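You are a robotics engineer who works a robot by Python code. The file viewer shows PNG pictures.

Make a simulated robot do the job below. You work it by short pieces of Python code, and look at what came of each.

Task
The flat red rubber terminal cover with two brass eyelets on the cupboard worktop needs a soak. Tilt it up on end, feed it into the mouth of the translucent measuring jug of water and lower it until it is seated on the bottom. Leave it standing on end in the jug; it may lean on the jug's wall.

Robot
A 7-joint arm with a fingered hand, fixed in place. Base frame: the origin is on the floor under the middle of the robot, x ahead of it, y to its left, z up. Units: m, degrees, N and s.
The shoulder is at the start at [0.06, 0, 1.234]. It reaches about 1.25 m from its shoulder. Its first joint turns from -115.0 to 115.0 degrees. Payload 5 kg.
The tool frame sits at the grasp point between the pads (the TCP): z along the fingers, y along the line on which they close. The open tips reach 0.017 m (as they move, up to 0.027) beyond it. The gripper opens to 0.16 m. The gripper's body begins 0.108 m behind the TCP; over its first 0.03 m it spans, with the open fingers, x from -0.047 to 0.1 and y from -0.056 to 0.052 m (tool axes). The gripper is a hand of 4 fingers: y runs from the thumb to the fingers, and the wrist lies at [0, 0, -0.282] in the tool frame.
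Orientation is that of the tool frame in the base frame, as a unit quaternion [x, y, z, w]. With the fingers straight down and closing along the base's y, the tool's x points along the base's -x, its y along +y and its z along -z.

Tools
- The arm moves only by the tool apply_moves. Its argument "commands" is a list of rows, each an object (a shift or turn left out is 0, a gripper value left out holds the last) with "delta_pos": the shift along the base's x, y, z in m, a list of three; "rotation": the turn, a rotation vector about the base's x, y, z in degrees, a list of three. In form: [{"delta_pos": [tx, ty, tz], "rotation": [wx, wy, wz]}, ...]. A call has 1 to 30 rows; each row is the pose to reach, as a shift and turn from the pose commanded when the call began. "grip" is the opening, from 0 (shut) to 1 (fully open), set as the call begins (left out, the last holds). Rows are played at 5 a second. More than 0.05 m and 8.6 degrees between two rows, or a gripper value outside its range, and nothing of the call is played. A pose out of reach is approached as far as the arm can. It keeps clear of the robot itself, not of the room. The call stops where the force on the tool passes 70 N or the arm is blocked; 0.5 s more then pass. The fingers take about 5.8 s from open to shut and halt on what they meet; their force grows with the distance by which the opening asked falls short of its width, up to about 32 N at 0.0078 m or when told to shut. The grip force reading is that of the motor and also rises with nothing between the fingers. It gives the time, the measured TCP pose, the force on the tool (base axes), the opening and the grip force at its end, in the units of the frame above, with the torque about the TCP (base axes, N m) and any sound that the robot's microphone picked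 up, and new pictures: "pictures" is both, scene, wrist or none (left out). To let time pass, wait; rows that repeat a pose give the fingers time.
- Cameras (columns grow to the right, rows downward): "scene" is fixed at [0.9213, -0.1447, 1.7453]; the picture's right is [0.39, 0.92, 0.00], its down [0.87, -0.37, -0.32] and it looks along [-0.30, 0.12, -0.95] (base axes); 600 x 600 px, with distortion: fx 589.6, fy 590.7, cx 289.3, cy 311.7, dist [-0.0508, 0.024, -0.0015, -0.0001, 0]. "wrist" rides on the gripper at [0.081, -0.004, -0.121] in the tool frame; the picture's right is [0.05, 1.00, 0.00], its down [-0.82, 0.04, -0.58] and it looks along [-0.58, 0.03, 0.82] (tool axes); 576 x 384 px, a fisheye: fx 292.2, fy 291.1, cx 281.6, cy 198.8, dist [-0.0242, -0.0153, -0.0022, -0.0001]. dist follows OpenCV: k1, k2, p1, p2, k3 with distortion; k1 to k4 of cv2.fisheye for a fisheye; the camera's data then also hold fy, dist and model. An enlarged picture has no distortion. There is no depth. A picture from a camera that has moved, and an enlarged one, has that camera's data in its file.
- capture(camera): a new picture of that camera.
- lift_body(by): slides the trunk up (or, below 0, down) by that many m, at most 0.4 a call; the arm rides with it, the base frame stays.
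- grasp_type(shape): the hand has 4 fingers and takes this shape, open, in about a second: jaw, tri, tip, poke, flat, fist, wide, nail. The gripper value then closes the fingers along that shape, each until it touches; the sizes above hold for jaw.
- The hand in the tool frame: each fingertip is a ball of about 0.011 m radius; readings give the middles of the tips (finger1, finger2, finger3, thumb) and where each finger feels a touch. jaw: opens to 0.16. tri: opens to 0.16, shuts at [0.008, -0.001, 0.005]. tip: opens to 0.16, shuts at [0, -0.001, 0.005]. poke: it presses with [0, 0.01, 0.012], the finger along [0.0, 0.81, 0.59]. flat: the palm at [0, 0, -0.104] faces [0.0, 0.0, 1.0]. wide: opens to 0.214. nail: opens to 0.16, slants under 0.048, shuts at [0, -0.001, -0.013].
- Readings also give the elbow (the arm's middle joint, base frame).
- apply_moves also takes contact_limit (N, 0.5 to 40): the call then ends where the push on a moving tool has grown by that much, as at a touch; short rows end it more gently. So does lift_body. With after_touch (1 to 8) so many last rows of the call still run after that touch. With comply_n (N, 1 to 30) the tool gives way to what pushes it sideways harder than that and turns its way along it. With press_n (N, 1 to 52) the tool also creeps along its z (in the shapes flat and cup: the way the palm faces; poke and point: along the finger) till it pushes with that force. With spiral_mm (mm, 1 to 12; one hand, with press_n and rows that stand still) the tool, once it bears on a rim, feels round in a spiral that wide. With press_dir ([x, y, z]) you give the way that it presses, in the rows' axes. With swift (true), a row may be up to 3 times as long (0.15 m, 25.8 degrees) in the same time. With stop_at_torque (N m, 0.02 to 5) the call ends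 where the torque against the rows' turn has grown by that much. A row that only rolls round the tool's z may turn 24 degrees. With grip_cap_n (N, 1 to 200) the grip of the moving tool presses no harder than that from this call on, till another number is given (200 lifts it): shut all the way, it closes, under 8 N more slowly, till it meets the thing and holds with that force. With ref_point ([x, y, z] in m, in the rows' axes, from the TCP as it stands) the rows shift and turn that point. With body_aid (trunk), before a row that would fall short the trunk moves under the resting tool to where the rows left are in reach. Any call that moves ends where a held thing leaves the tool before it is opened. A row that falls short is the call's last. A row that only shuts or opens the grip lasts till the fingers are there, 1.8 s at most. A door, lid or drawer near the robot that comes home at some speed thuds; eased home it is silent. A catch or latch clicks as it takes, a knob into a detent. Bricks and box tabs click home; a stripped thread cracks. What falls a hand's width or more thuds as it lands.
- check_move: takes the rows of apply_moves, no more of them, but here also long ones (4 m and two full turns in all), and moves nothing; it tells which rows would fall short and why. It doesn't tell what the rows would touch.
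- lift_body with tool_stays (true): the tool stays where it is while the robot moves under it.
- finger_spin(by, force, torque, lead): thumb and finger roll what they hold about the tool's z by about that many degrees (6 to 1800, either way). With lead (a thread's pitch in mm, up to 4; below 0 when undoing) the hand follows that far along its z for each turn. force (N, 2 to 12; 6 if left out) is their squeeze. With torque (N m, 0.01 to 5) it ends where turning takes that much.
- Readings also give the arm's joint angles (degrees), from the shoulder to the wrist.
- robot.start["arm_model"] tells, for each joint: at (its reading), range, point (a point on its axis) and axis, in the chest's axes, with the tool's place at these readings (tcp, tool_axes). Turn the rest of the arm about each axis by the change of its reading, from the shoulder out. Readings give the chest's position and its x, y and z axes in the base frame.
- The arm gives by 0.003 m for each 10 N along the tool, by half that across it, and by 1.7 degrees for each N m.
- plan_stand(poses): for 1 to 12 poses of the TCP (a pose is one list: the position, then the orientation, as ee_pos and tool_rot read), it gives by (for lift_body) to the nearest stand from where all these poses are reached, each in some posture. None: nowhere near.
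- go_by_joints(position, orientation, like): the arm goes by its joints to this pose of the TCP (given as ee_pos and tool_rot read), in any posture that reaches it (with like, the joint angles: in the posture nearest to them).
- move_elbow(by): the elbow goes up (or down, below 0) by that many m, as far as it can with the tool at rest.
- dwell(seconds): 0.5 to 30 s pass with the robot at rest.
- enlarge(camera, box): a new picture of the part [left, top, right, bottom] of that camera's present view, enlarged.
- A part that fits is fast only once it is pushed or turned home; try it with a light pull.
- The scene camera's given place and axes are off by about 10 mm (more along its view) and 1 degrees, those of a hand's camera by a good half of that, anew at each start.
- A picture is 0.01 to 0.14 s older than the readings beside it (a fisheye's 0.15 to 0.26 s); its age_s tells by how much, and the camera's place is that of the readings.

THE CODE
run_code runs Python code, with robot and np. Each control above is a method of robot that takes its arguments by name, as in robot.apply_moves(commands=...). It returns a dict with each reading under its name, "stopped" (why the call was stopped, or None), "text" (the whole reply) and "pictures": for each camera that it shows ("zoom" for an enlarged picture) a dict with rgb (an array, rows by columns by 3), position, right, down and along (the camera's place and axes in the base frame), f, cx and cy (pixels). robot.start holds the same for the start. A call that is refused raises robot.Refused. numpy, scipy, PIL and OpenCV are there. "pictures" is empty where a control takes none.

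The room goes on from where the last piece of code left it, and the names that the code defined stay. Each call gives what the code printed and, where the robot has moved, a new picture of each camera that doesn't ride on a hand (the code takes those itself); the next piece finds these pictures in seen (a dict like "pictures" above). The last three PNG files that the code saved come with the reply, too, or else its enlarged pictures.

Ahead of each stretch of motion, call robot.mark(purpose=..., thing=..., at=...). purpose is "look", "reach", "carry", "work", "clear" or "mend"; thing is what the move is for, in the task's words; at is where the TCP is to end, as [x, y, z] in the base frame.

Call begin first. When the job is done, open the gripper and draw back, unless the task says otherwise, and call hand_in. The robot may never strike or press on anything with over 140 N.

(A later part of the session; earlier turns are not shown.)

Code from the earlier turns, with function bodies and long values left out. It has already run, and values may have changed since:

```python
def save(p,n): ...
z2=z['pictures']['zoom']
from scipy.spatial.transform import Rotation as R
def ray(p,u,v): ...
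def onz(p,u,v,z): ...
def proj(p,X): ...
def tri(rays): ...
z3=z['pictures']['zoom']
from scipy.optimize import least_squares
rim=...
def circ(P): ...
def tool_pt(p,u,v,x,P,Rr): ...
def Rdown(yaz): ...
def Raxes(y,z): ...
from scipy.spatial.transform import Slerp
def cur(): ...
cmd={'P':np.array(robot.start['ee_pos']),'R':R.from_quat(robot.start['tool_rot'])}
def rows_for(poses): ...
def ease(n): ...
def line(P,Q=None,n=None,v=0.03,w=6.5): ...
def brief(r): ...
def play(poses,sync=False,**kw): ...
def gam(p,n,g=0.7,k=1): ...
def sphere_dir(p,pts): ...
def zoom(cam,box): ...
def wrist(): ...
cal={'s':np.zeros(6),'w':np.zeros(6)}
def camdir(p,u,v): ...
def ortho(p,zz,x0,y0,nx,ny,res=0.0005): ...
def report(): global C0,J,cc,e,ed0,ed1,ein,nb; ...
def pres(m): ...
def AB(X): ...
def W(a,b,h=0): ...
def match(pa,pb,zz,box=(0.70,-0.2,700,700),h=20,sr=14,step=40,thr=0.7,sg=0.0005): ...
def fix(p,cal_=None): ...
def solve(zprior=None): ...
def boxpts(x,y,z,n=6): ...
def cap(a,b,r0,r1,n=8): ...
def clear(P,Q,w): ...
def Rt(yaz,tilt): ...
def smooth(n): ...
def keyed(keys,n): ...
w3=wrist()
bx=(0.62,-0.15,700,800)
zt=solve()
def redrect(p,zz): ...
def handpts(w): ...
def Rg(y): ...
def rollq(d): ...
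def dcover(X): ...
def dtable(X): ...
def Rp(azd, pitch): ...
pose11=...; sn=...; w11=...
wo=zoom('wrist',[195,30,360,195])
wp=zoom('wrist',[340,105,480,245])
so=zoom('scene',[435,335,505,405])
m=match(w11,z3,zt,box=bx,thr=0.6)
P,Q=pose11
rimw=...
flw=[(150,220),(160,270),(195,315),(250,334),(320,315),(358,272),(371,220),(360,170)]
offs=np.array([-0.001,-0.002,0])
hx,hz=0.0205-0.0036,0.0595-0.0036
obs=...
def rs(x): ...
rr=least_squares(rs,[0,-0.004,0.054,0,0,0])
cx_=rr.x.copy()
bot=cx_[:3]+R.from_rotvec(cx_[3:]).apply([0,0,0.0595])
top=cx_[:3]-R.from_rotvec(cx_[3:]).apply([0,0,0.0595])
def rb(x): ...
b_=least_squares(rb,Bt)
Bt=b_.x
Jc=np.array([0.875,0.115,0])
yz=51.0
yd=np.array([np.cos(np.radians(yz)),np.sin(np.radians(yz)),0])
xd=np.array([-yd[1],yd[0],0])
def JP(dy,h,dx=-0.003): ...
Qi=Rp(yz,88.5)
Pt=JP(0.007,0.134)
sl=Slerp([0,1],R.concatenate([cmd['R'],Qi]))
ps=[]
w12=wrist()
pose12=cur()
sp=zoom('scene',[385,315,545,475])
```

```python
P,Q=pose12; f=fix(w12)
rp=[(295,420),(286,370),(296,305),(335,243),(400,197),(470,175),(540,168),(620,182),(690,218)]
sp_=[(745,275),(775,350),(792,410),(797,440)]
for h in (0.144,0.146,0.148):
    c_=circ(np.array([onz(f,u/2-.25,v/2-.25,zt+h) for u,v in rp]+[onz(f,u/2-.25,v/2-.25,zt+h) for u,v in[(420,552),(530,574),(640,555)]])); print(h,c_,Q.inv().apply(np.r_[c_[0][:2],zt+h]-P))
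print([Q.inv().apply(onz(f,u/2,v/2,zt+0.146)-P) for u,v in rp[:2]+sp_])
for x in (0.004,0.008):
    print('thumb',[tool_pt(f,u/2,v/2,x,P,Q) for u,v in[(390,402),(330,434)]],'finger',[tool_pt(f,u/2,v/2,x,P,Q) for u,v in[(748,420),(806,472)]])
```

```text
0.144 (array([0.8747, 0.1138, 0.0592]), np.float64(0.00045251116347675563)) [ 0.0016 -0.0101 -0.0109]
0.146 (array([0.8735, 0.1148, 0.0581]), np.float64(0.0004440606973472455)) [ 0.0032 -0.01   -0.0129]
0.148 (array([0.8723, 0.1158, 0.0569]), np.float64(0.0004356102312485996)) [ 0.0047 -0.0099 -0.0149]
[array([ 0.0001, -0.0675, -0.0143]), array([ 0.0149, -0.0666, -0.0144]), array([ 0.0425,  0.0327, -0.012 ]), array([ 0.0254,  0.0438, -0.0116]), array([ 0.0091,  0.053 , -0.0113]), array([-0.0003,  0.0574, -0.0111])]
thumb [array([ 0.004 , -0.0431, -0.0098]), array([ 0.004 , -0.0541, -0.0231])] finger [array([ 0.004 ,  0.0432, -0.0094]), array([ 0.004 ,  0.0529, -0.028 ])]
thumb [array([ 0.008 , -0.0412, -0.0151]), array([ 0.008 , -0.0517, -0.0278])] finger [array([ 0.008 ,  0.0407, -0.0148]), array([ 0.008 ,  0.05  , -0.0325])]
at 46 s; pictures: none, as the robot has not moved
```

```python
ps=[(JP(dy,h,dx),Qi) for dy,dx,h in((0.0058,-0.0033,0.1325),(0.0045,-0.0037,0.130),(0.004,-0.004,0.127),(0.004,-0.004,0.1245))]+[(JP(0.004,h,-0.004),Qi) for h in np.arange(0.123,0.1125,-0.001)]
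r=play(ps,contact_limit=2.0)
P,Q=cur(); pose13=(P,Q); print('h',P[2]-zt,(P-Jc)@yd,(P-Jc)@xd)
w13=wrist(); gam(w13,'w13.png',0.9,k=2)
sq=zoom('scene',[385,315,545,475]); gam(sq,'sq.png',0.7)
wq=zoom('wrist',[200,60,350,210]); gam(wq,'wq.png',1.3)
```

```text
time: 49.1
ee_pos: [0.8816, 0.1152, 0.989]
tool_rot: [0.334, 0.942, 0.011, 0.007]
ft_force: [-0.3, 0.3, 0.4]
torque: [-0.03, 0.02, -0.01]
grip_width: 0.0037
grip_force: 12.3
shape: tip
fingertips: [[0.0298, 0.0945, 0.004], [0.0002, 0.0126, 0.0062], [-0.0297, 0.099, 0.0034], [0.0005, -0.0143, 0.004]]
touch: [-, [-0.0004, 0.0038, 0.0046], -, [-0.0002, -0.004, 0.0054]]
joint angles: [3.9, 54.4, 20.8, 72.8, -19.6, 55.0, -31.2]
elbow: [0.489, -0.0148, 1.4919]
joints allow a turn about the tool's z of: [240.0, -160.0]
stopped in row 11: the force on the tool changed by as much as was asked; the commanded pose now lies on the row's line, as far along as the tool got
h 0.1210192142070976 0.004308943773220347 -0.005003299267406084
at 49 s; pictures: scene, w13.png, sq.png, wq.png
```

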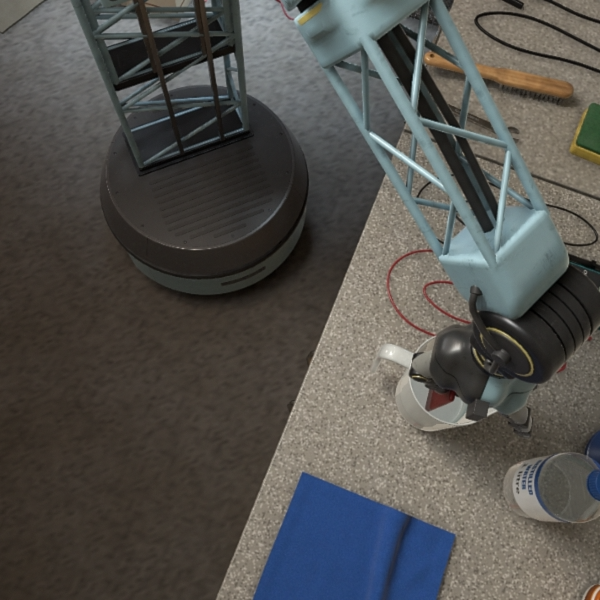

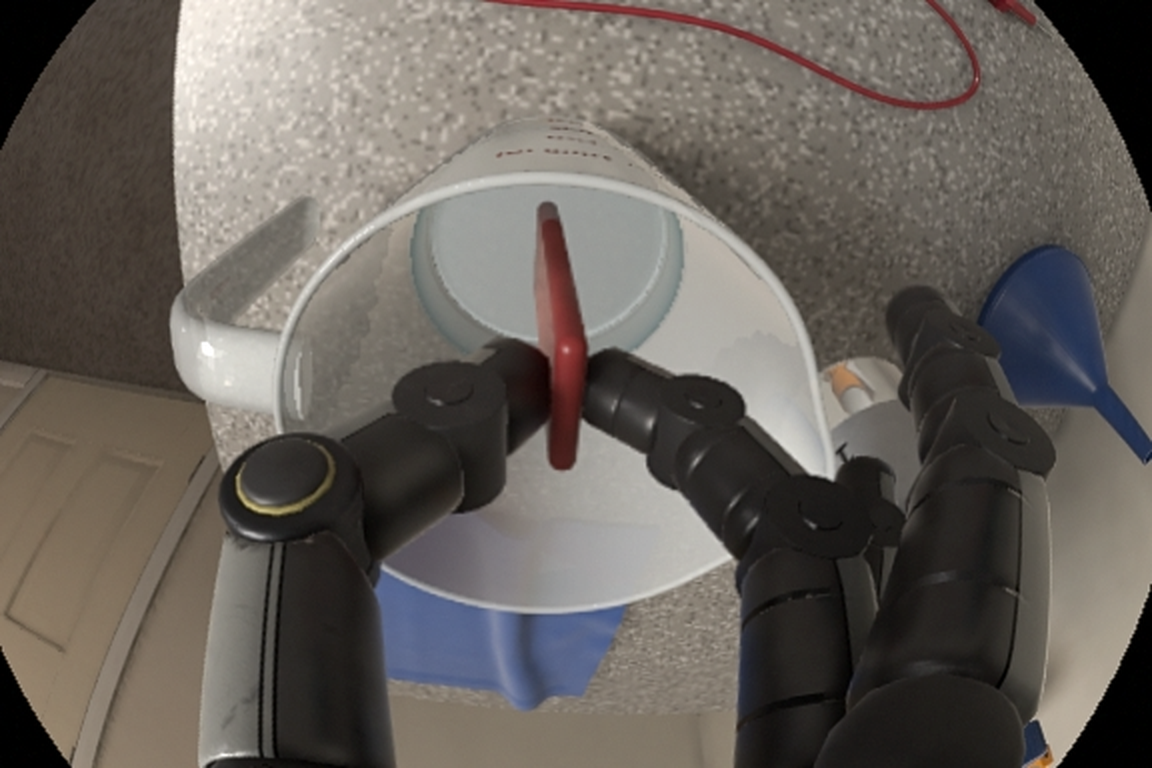

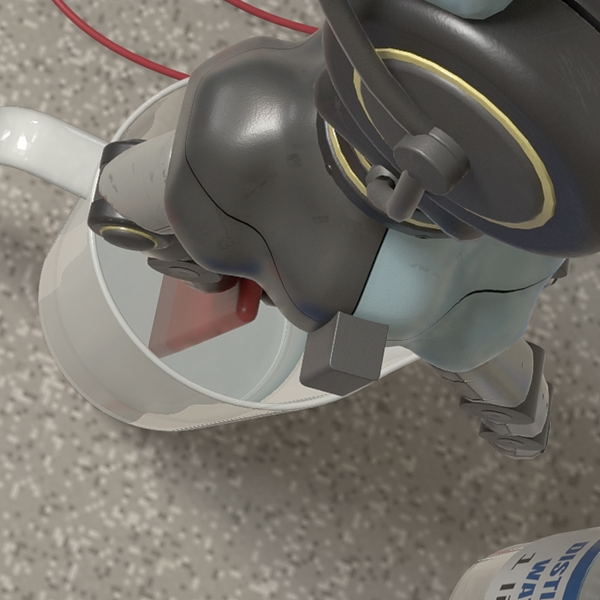

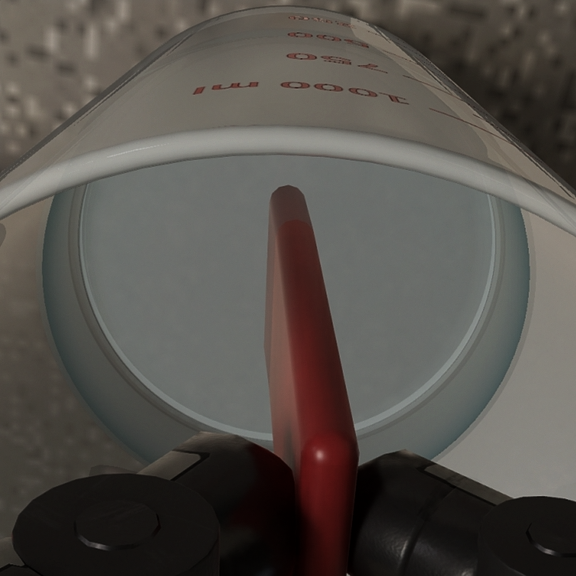

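```python
h0=P[2]-zt; cmd['P']=JP(0.004,h0,-0.004); cmd['R']=Qi
seq=[(0.005,0,-0.004),(0.006,0,-0.004),(0.0065,0,-0.004),(0.007,0,-0.004),(0.007,0.0005,-0.004),(0.0075,0.002,-0.004),(0.0085,0.004,-0.004),(0.0095,0.006,-0.004),(0.0105,0.008,-0.0038),(0.0115,0.010,-0.0035),(0.0125,0.0125,-0.003),(0.0135,0.015,-0.0025),(0.0145,0.018,-0.002),(0.015,0.021,-0.001),(0.015,0.025,0),(0.014,0.030,0),(0.012,0.037,0),(0.009,0.044,0),(0.007,0.048,0)]
ps=[(JP(dy,h0+dh,dx),Qi) for dy,dh,dx in seq]
Pend=W(0.0,0.02,0.27)
robot.mark(purpose='clear',thing='red rubber terminal cover',at=[float(x) for x in Pend])
r=play(ps,grip=0.09)
w14=wrist(); gam(w14,'w14.png',0.9,k=2); pose14=cur()
wr=zoom('wrist',[200,60,380,240]); gam(wr,'wr.png',1.1)
```

```text
time: 54.2
ee_pos: [0.8805, 0.1215, 1.0355]
tool_rot: [0.335, 0.942, 0.012, 0.007]
ft_force: [0.7, 0.2, 0.0]
torque: [0.02, 0.01, 0.02]
grip_width: 0.0141
grip_force: 0.0
shape: tip
fingertips: [[0.0298, 0.1252, -0.0143], [0.0003, 0.0183, 0.0058], [-0.0307, 0.1248, -0.0149], [0.0, -0.0205, 0.0041]]
joint angles: [3.8, 51.4, 21.3, 72.3, -18.6, 58.4, -31.4]
elbow: [0.4742, -0.0127, 1.5141]
joints allow a turn about the tool's z of: [240.0, -160.0]
at 54 s; pictures: scene, w14.png, wr.png
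```

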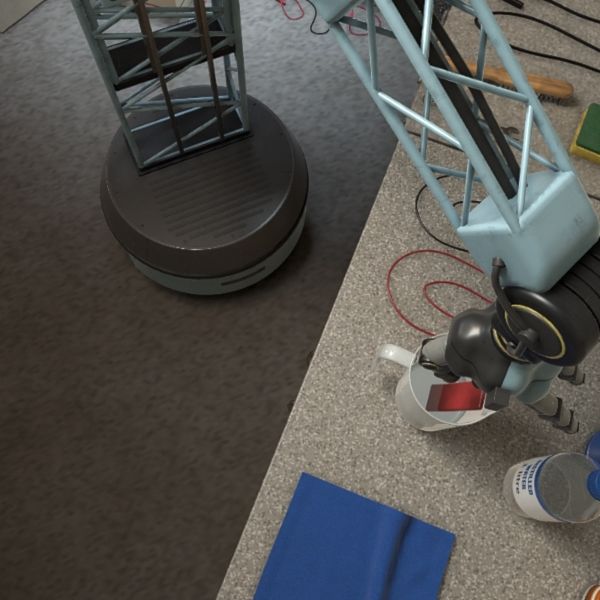

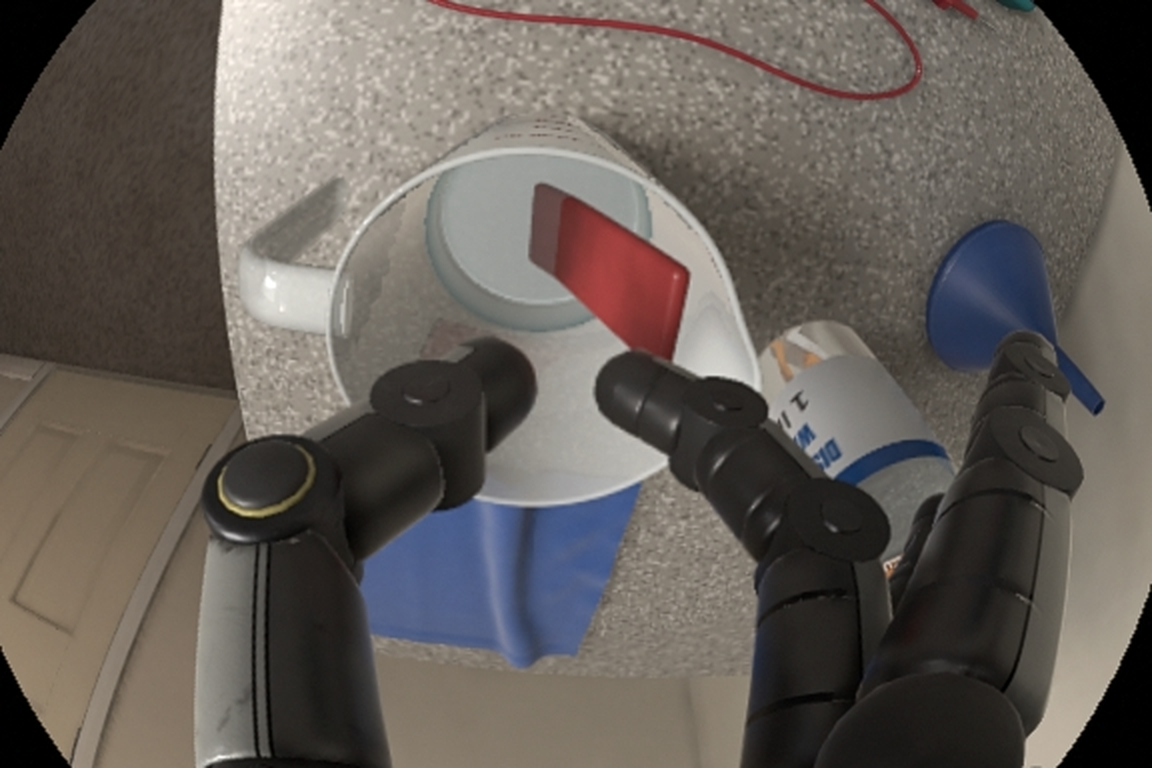

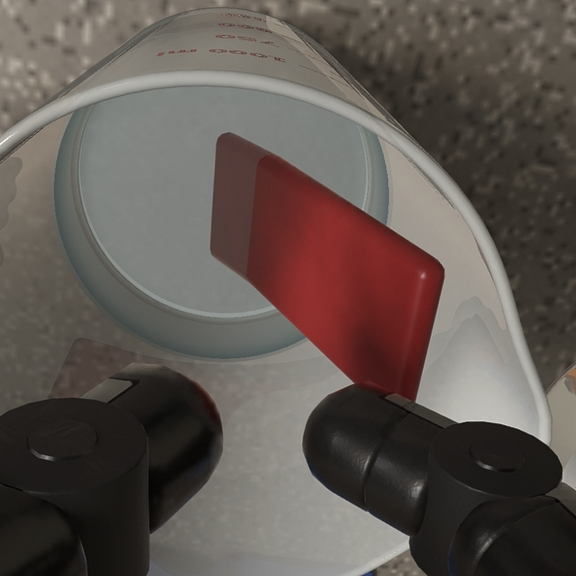

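```python
a1=AB(cmd['P'])
K=keyed([[0,*a1],[0.3,a1[0],a1[1]-0.012,0.225],[0.6,0.0,0.115,0.26],[1,0.0,0.02,0.27]],14)
r=play([(W(*k),Qi) for k in K],grip=1.0,grip_cap_n=200)
sr=zoom('scene',[360,305,520,465]); gam(sr,'sr.png',0.9)
w15=wrist(); gam(w15,'w15.png',1.1,k=2)
ws=zoom('wrist',[380,30,520,170]); gam(ws,'ws.png',1.2)
```

```text
time: 57.4
ee_pos: [0.7635, -0.0012, 1.1373]
tool_rot: [0.334, 0.942, 0.013, 0.004]
ft_force: [0.0, -0.2, 0.3]
torque: [-0.03, 0.0, 0.04]
grip_width: 0.1595
grip_force: 0.0
shape: tip
fingertips: [[0.0298, 0.1252, -0.0143], [-0.0001, 0.0913, 0.0071], [-0.0307, 0.1248, -0.0149], [0.0005, -0.0931, 0.0045]]
joint angles: [17.4, 32.4, 23.5, 93.4, -13.6, 56.1, -40.7]
elbow: [0.3543, -0.072, 1.6329]
joints allow a turn about the tool's z of: [270.0, -160.0]
at 57 s; pictures: scene, sr.png, w15.png, ws.png
```

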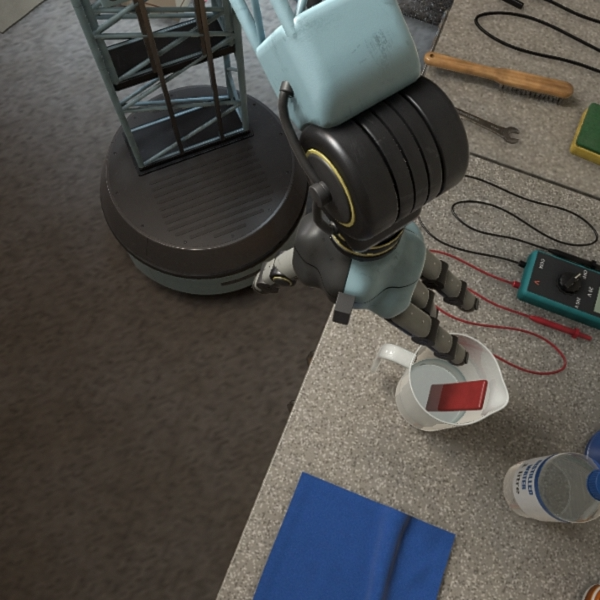

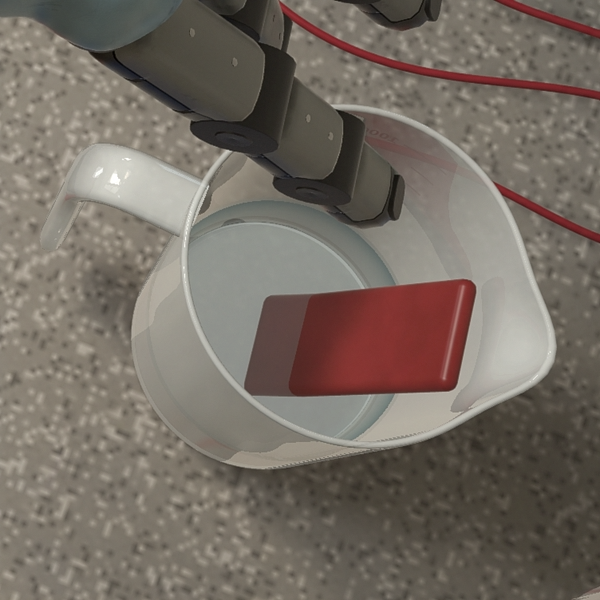

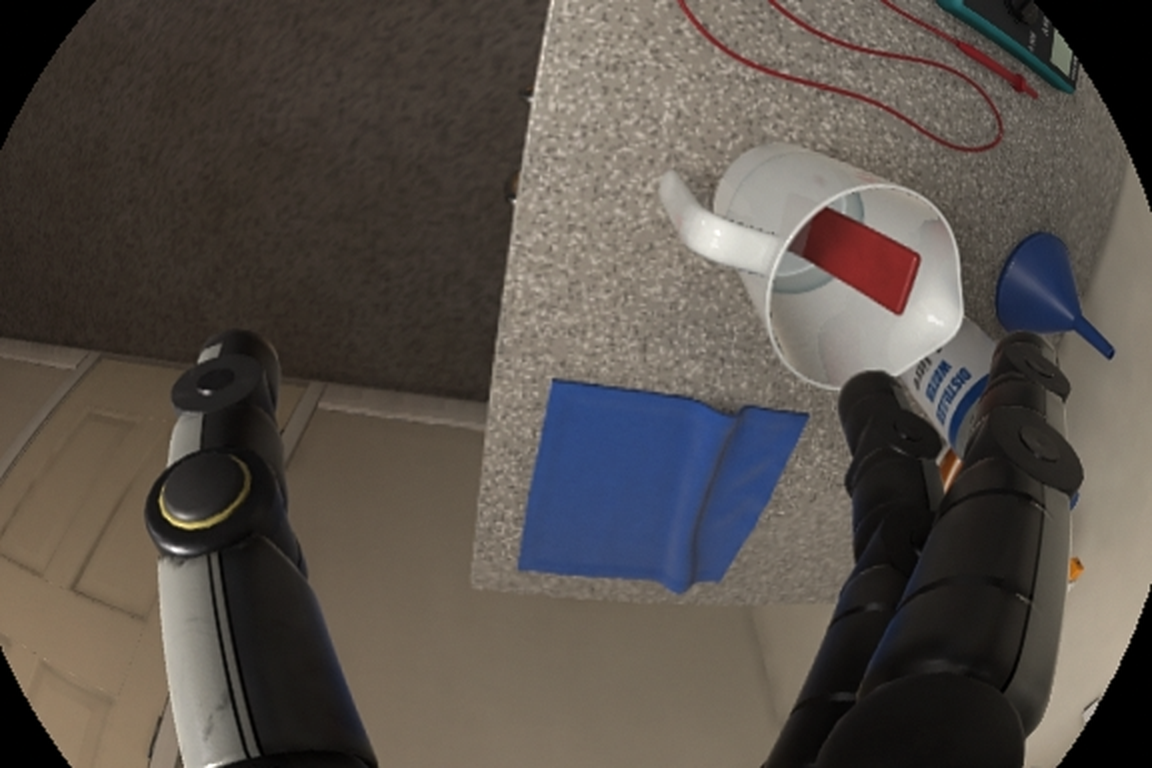

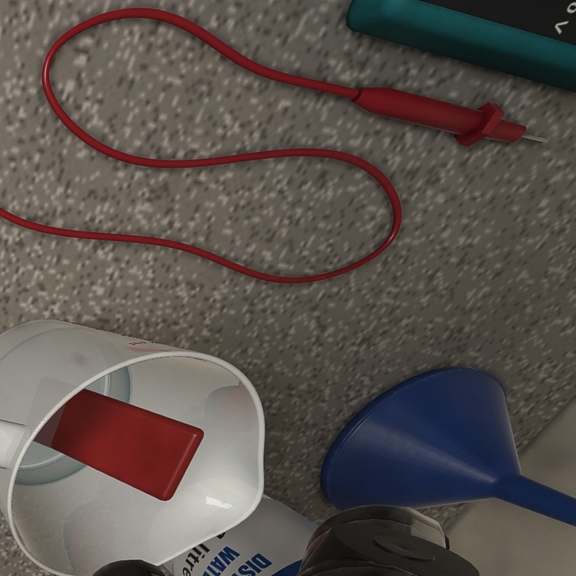

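```python
b1=tri([ray(fix(sr),271,303),ray(fix(wr),227,143)]); b2=tri([ray(fix(sr),253,387),ray(fix(wr),220,251)])
t1=tri([ray(fix(sr),465,289),ray(fix(wr),430,273),ray(fix(ws),195,435)]); t2=tri([ray(fix(sr),448,381),ray(fix(ws),165,492)])
for x in (b1,b2,t1,t2): print(x[0]-[Jc[0],Jc[1],zt],np.round(x[1],4))
d=(t1[0]+t2[0]-b1[0]-b2[0])/2; print('lean',np.degrees(np.arccos(d[2]/np.linalg.norm(d))),np.linalg.norm(d))
```

```text
[-0.0107  0.0074  0.0188] [0.0002 0.0002]
[ 0.0159 -0.0153  0.0205] [0. 0.]
[0.0186 0.0437 0.1115] [0.0006 0.0008 0.0009]
[0.0447 0.0229 0.1092] [0.0007 0.0007]
lean 27.519244462989437 0.10227579964183182
at 57 s; pictures: none, as the robot has not moved
```

```python
for g,(a_,b_) in {14:(w14,wr),15:(w15,ws)}.items():
    m=match(a_,w3,zt,box=(0.62,-0.15,800,900),thr=0.6)+match(a_,z2,zt,box=bx,thr=0.6); o_=-np.median(pres(m),0)/1000; print(g,len(m),o_,pres(m).std(0)); cal['off'][g]=np.r_[o_,0]; a_['grp']=b_['grp']=g
obs=[(sr,271,303,[hx,0,hz]),(wr,227,143,[hx,0,hz]),(sr,253,387,[-hx,0,hz]),(wr,220,251,[-hx,0,hz]),(sr,465,289,[hx,0,-hz]),(wr,430,273,[hx,0,-hz]),(ws,195,435,[hx,0,-hz]),(sr,448,381,[-hx,0,-hz]),(ws,165,492,[-hx,0,-hz])]
for sel in (obs,[o for o in obs if o[0] is not wr]):
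    def rs(x):
        return np.concatenate([np.cross(x[:3]+(R.from_rotvec(x[3:])*Qi).apply(c_)-ray(fix(p),u,v)[0],ray(fix(p),u,v)[1]) for p,u,v,c_ in sel])*1000
    rr=least_squares(rs,[0.89,0.13,zt+0.06,*(0.4*xd)]); Rc=R.from_rotvec(rr.x[3:])*Qi; zc_=Rc.apply([0,0,1])
    print('lean',np.degrees(np.arccos(-zc_[2])),'bottom',rr.x[:3]+0.0595*zc_-[Jc[0],Jc[1],zt],'res',np.abs(rr.fun).max())
```

```text
14 19 [0.0001 0.0014] [0.3146 0.4606]
15 70 [0.0014 0.0013] [0.1753 0.1638]
lean 24.179786520992767 bottom [ 0.0023 -0.0043  0.0088] res 2.273326123240535
lean 24.012102613644092 bottom [ 0.001 -0.002  0.006] res 0.472371745618011
at 57 s; pictures: none, as the robot has not moved
```

Request:
hand_in()

```text
Handed in.
```

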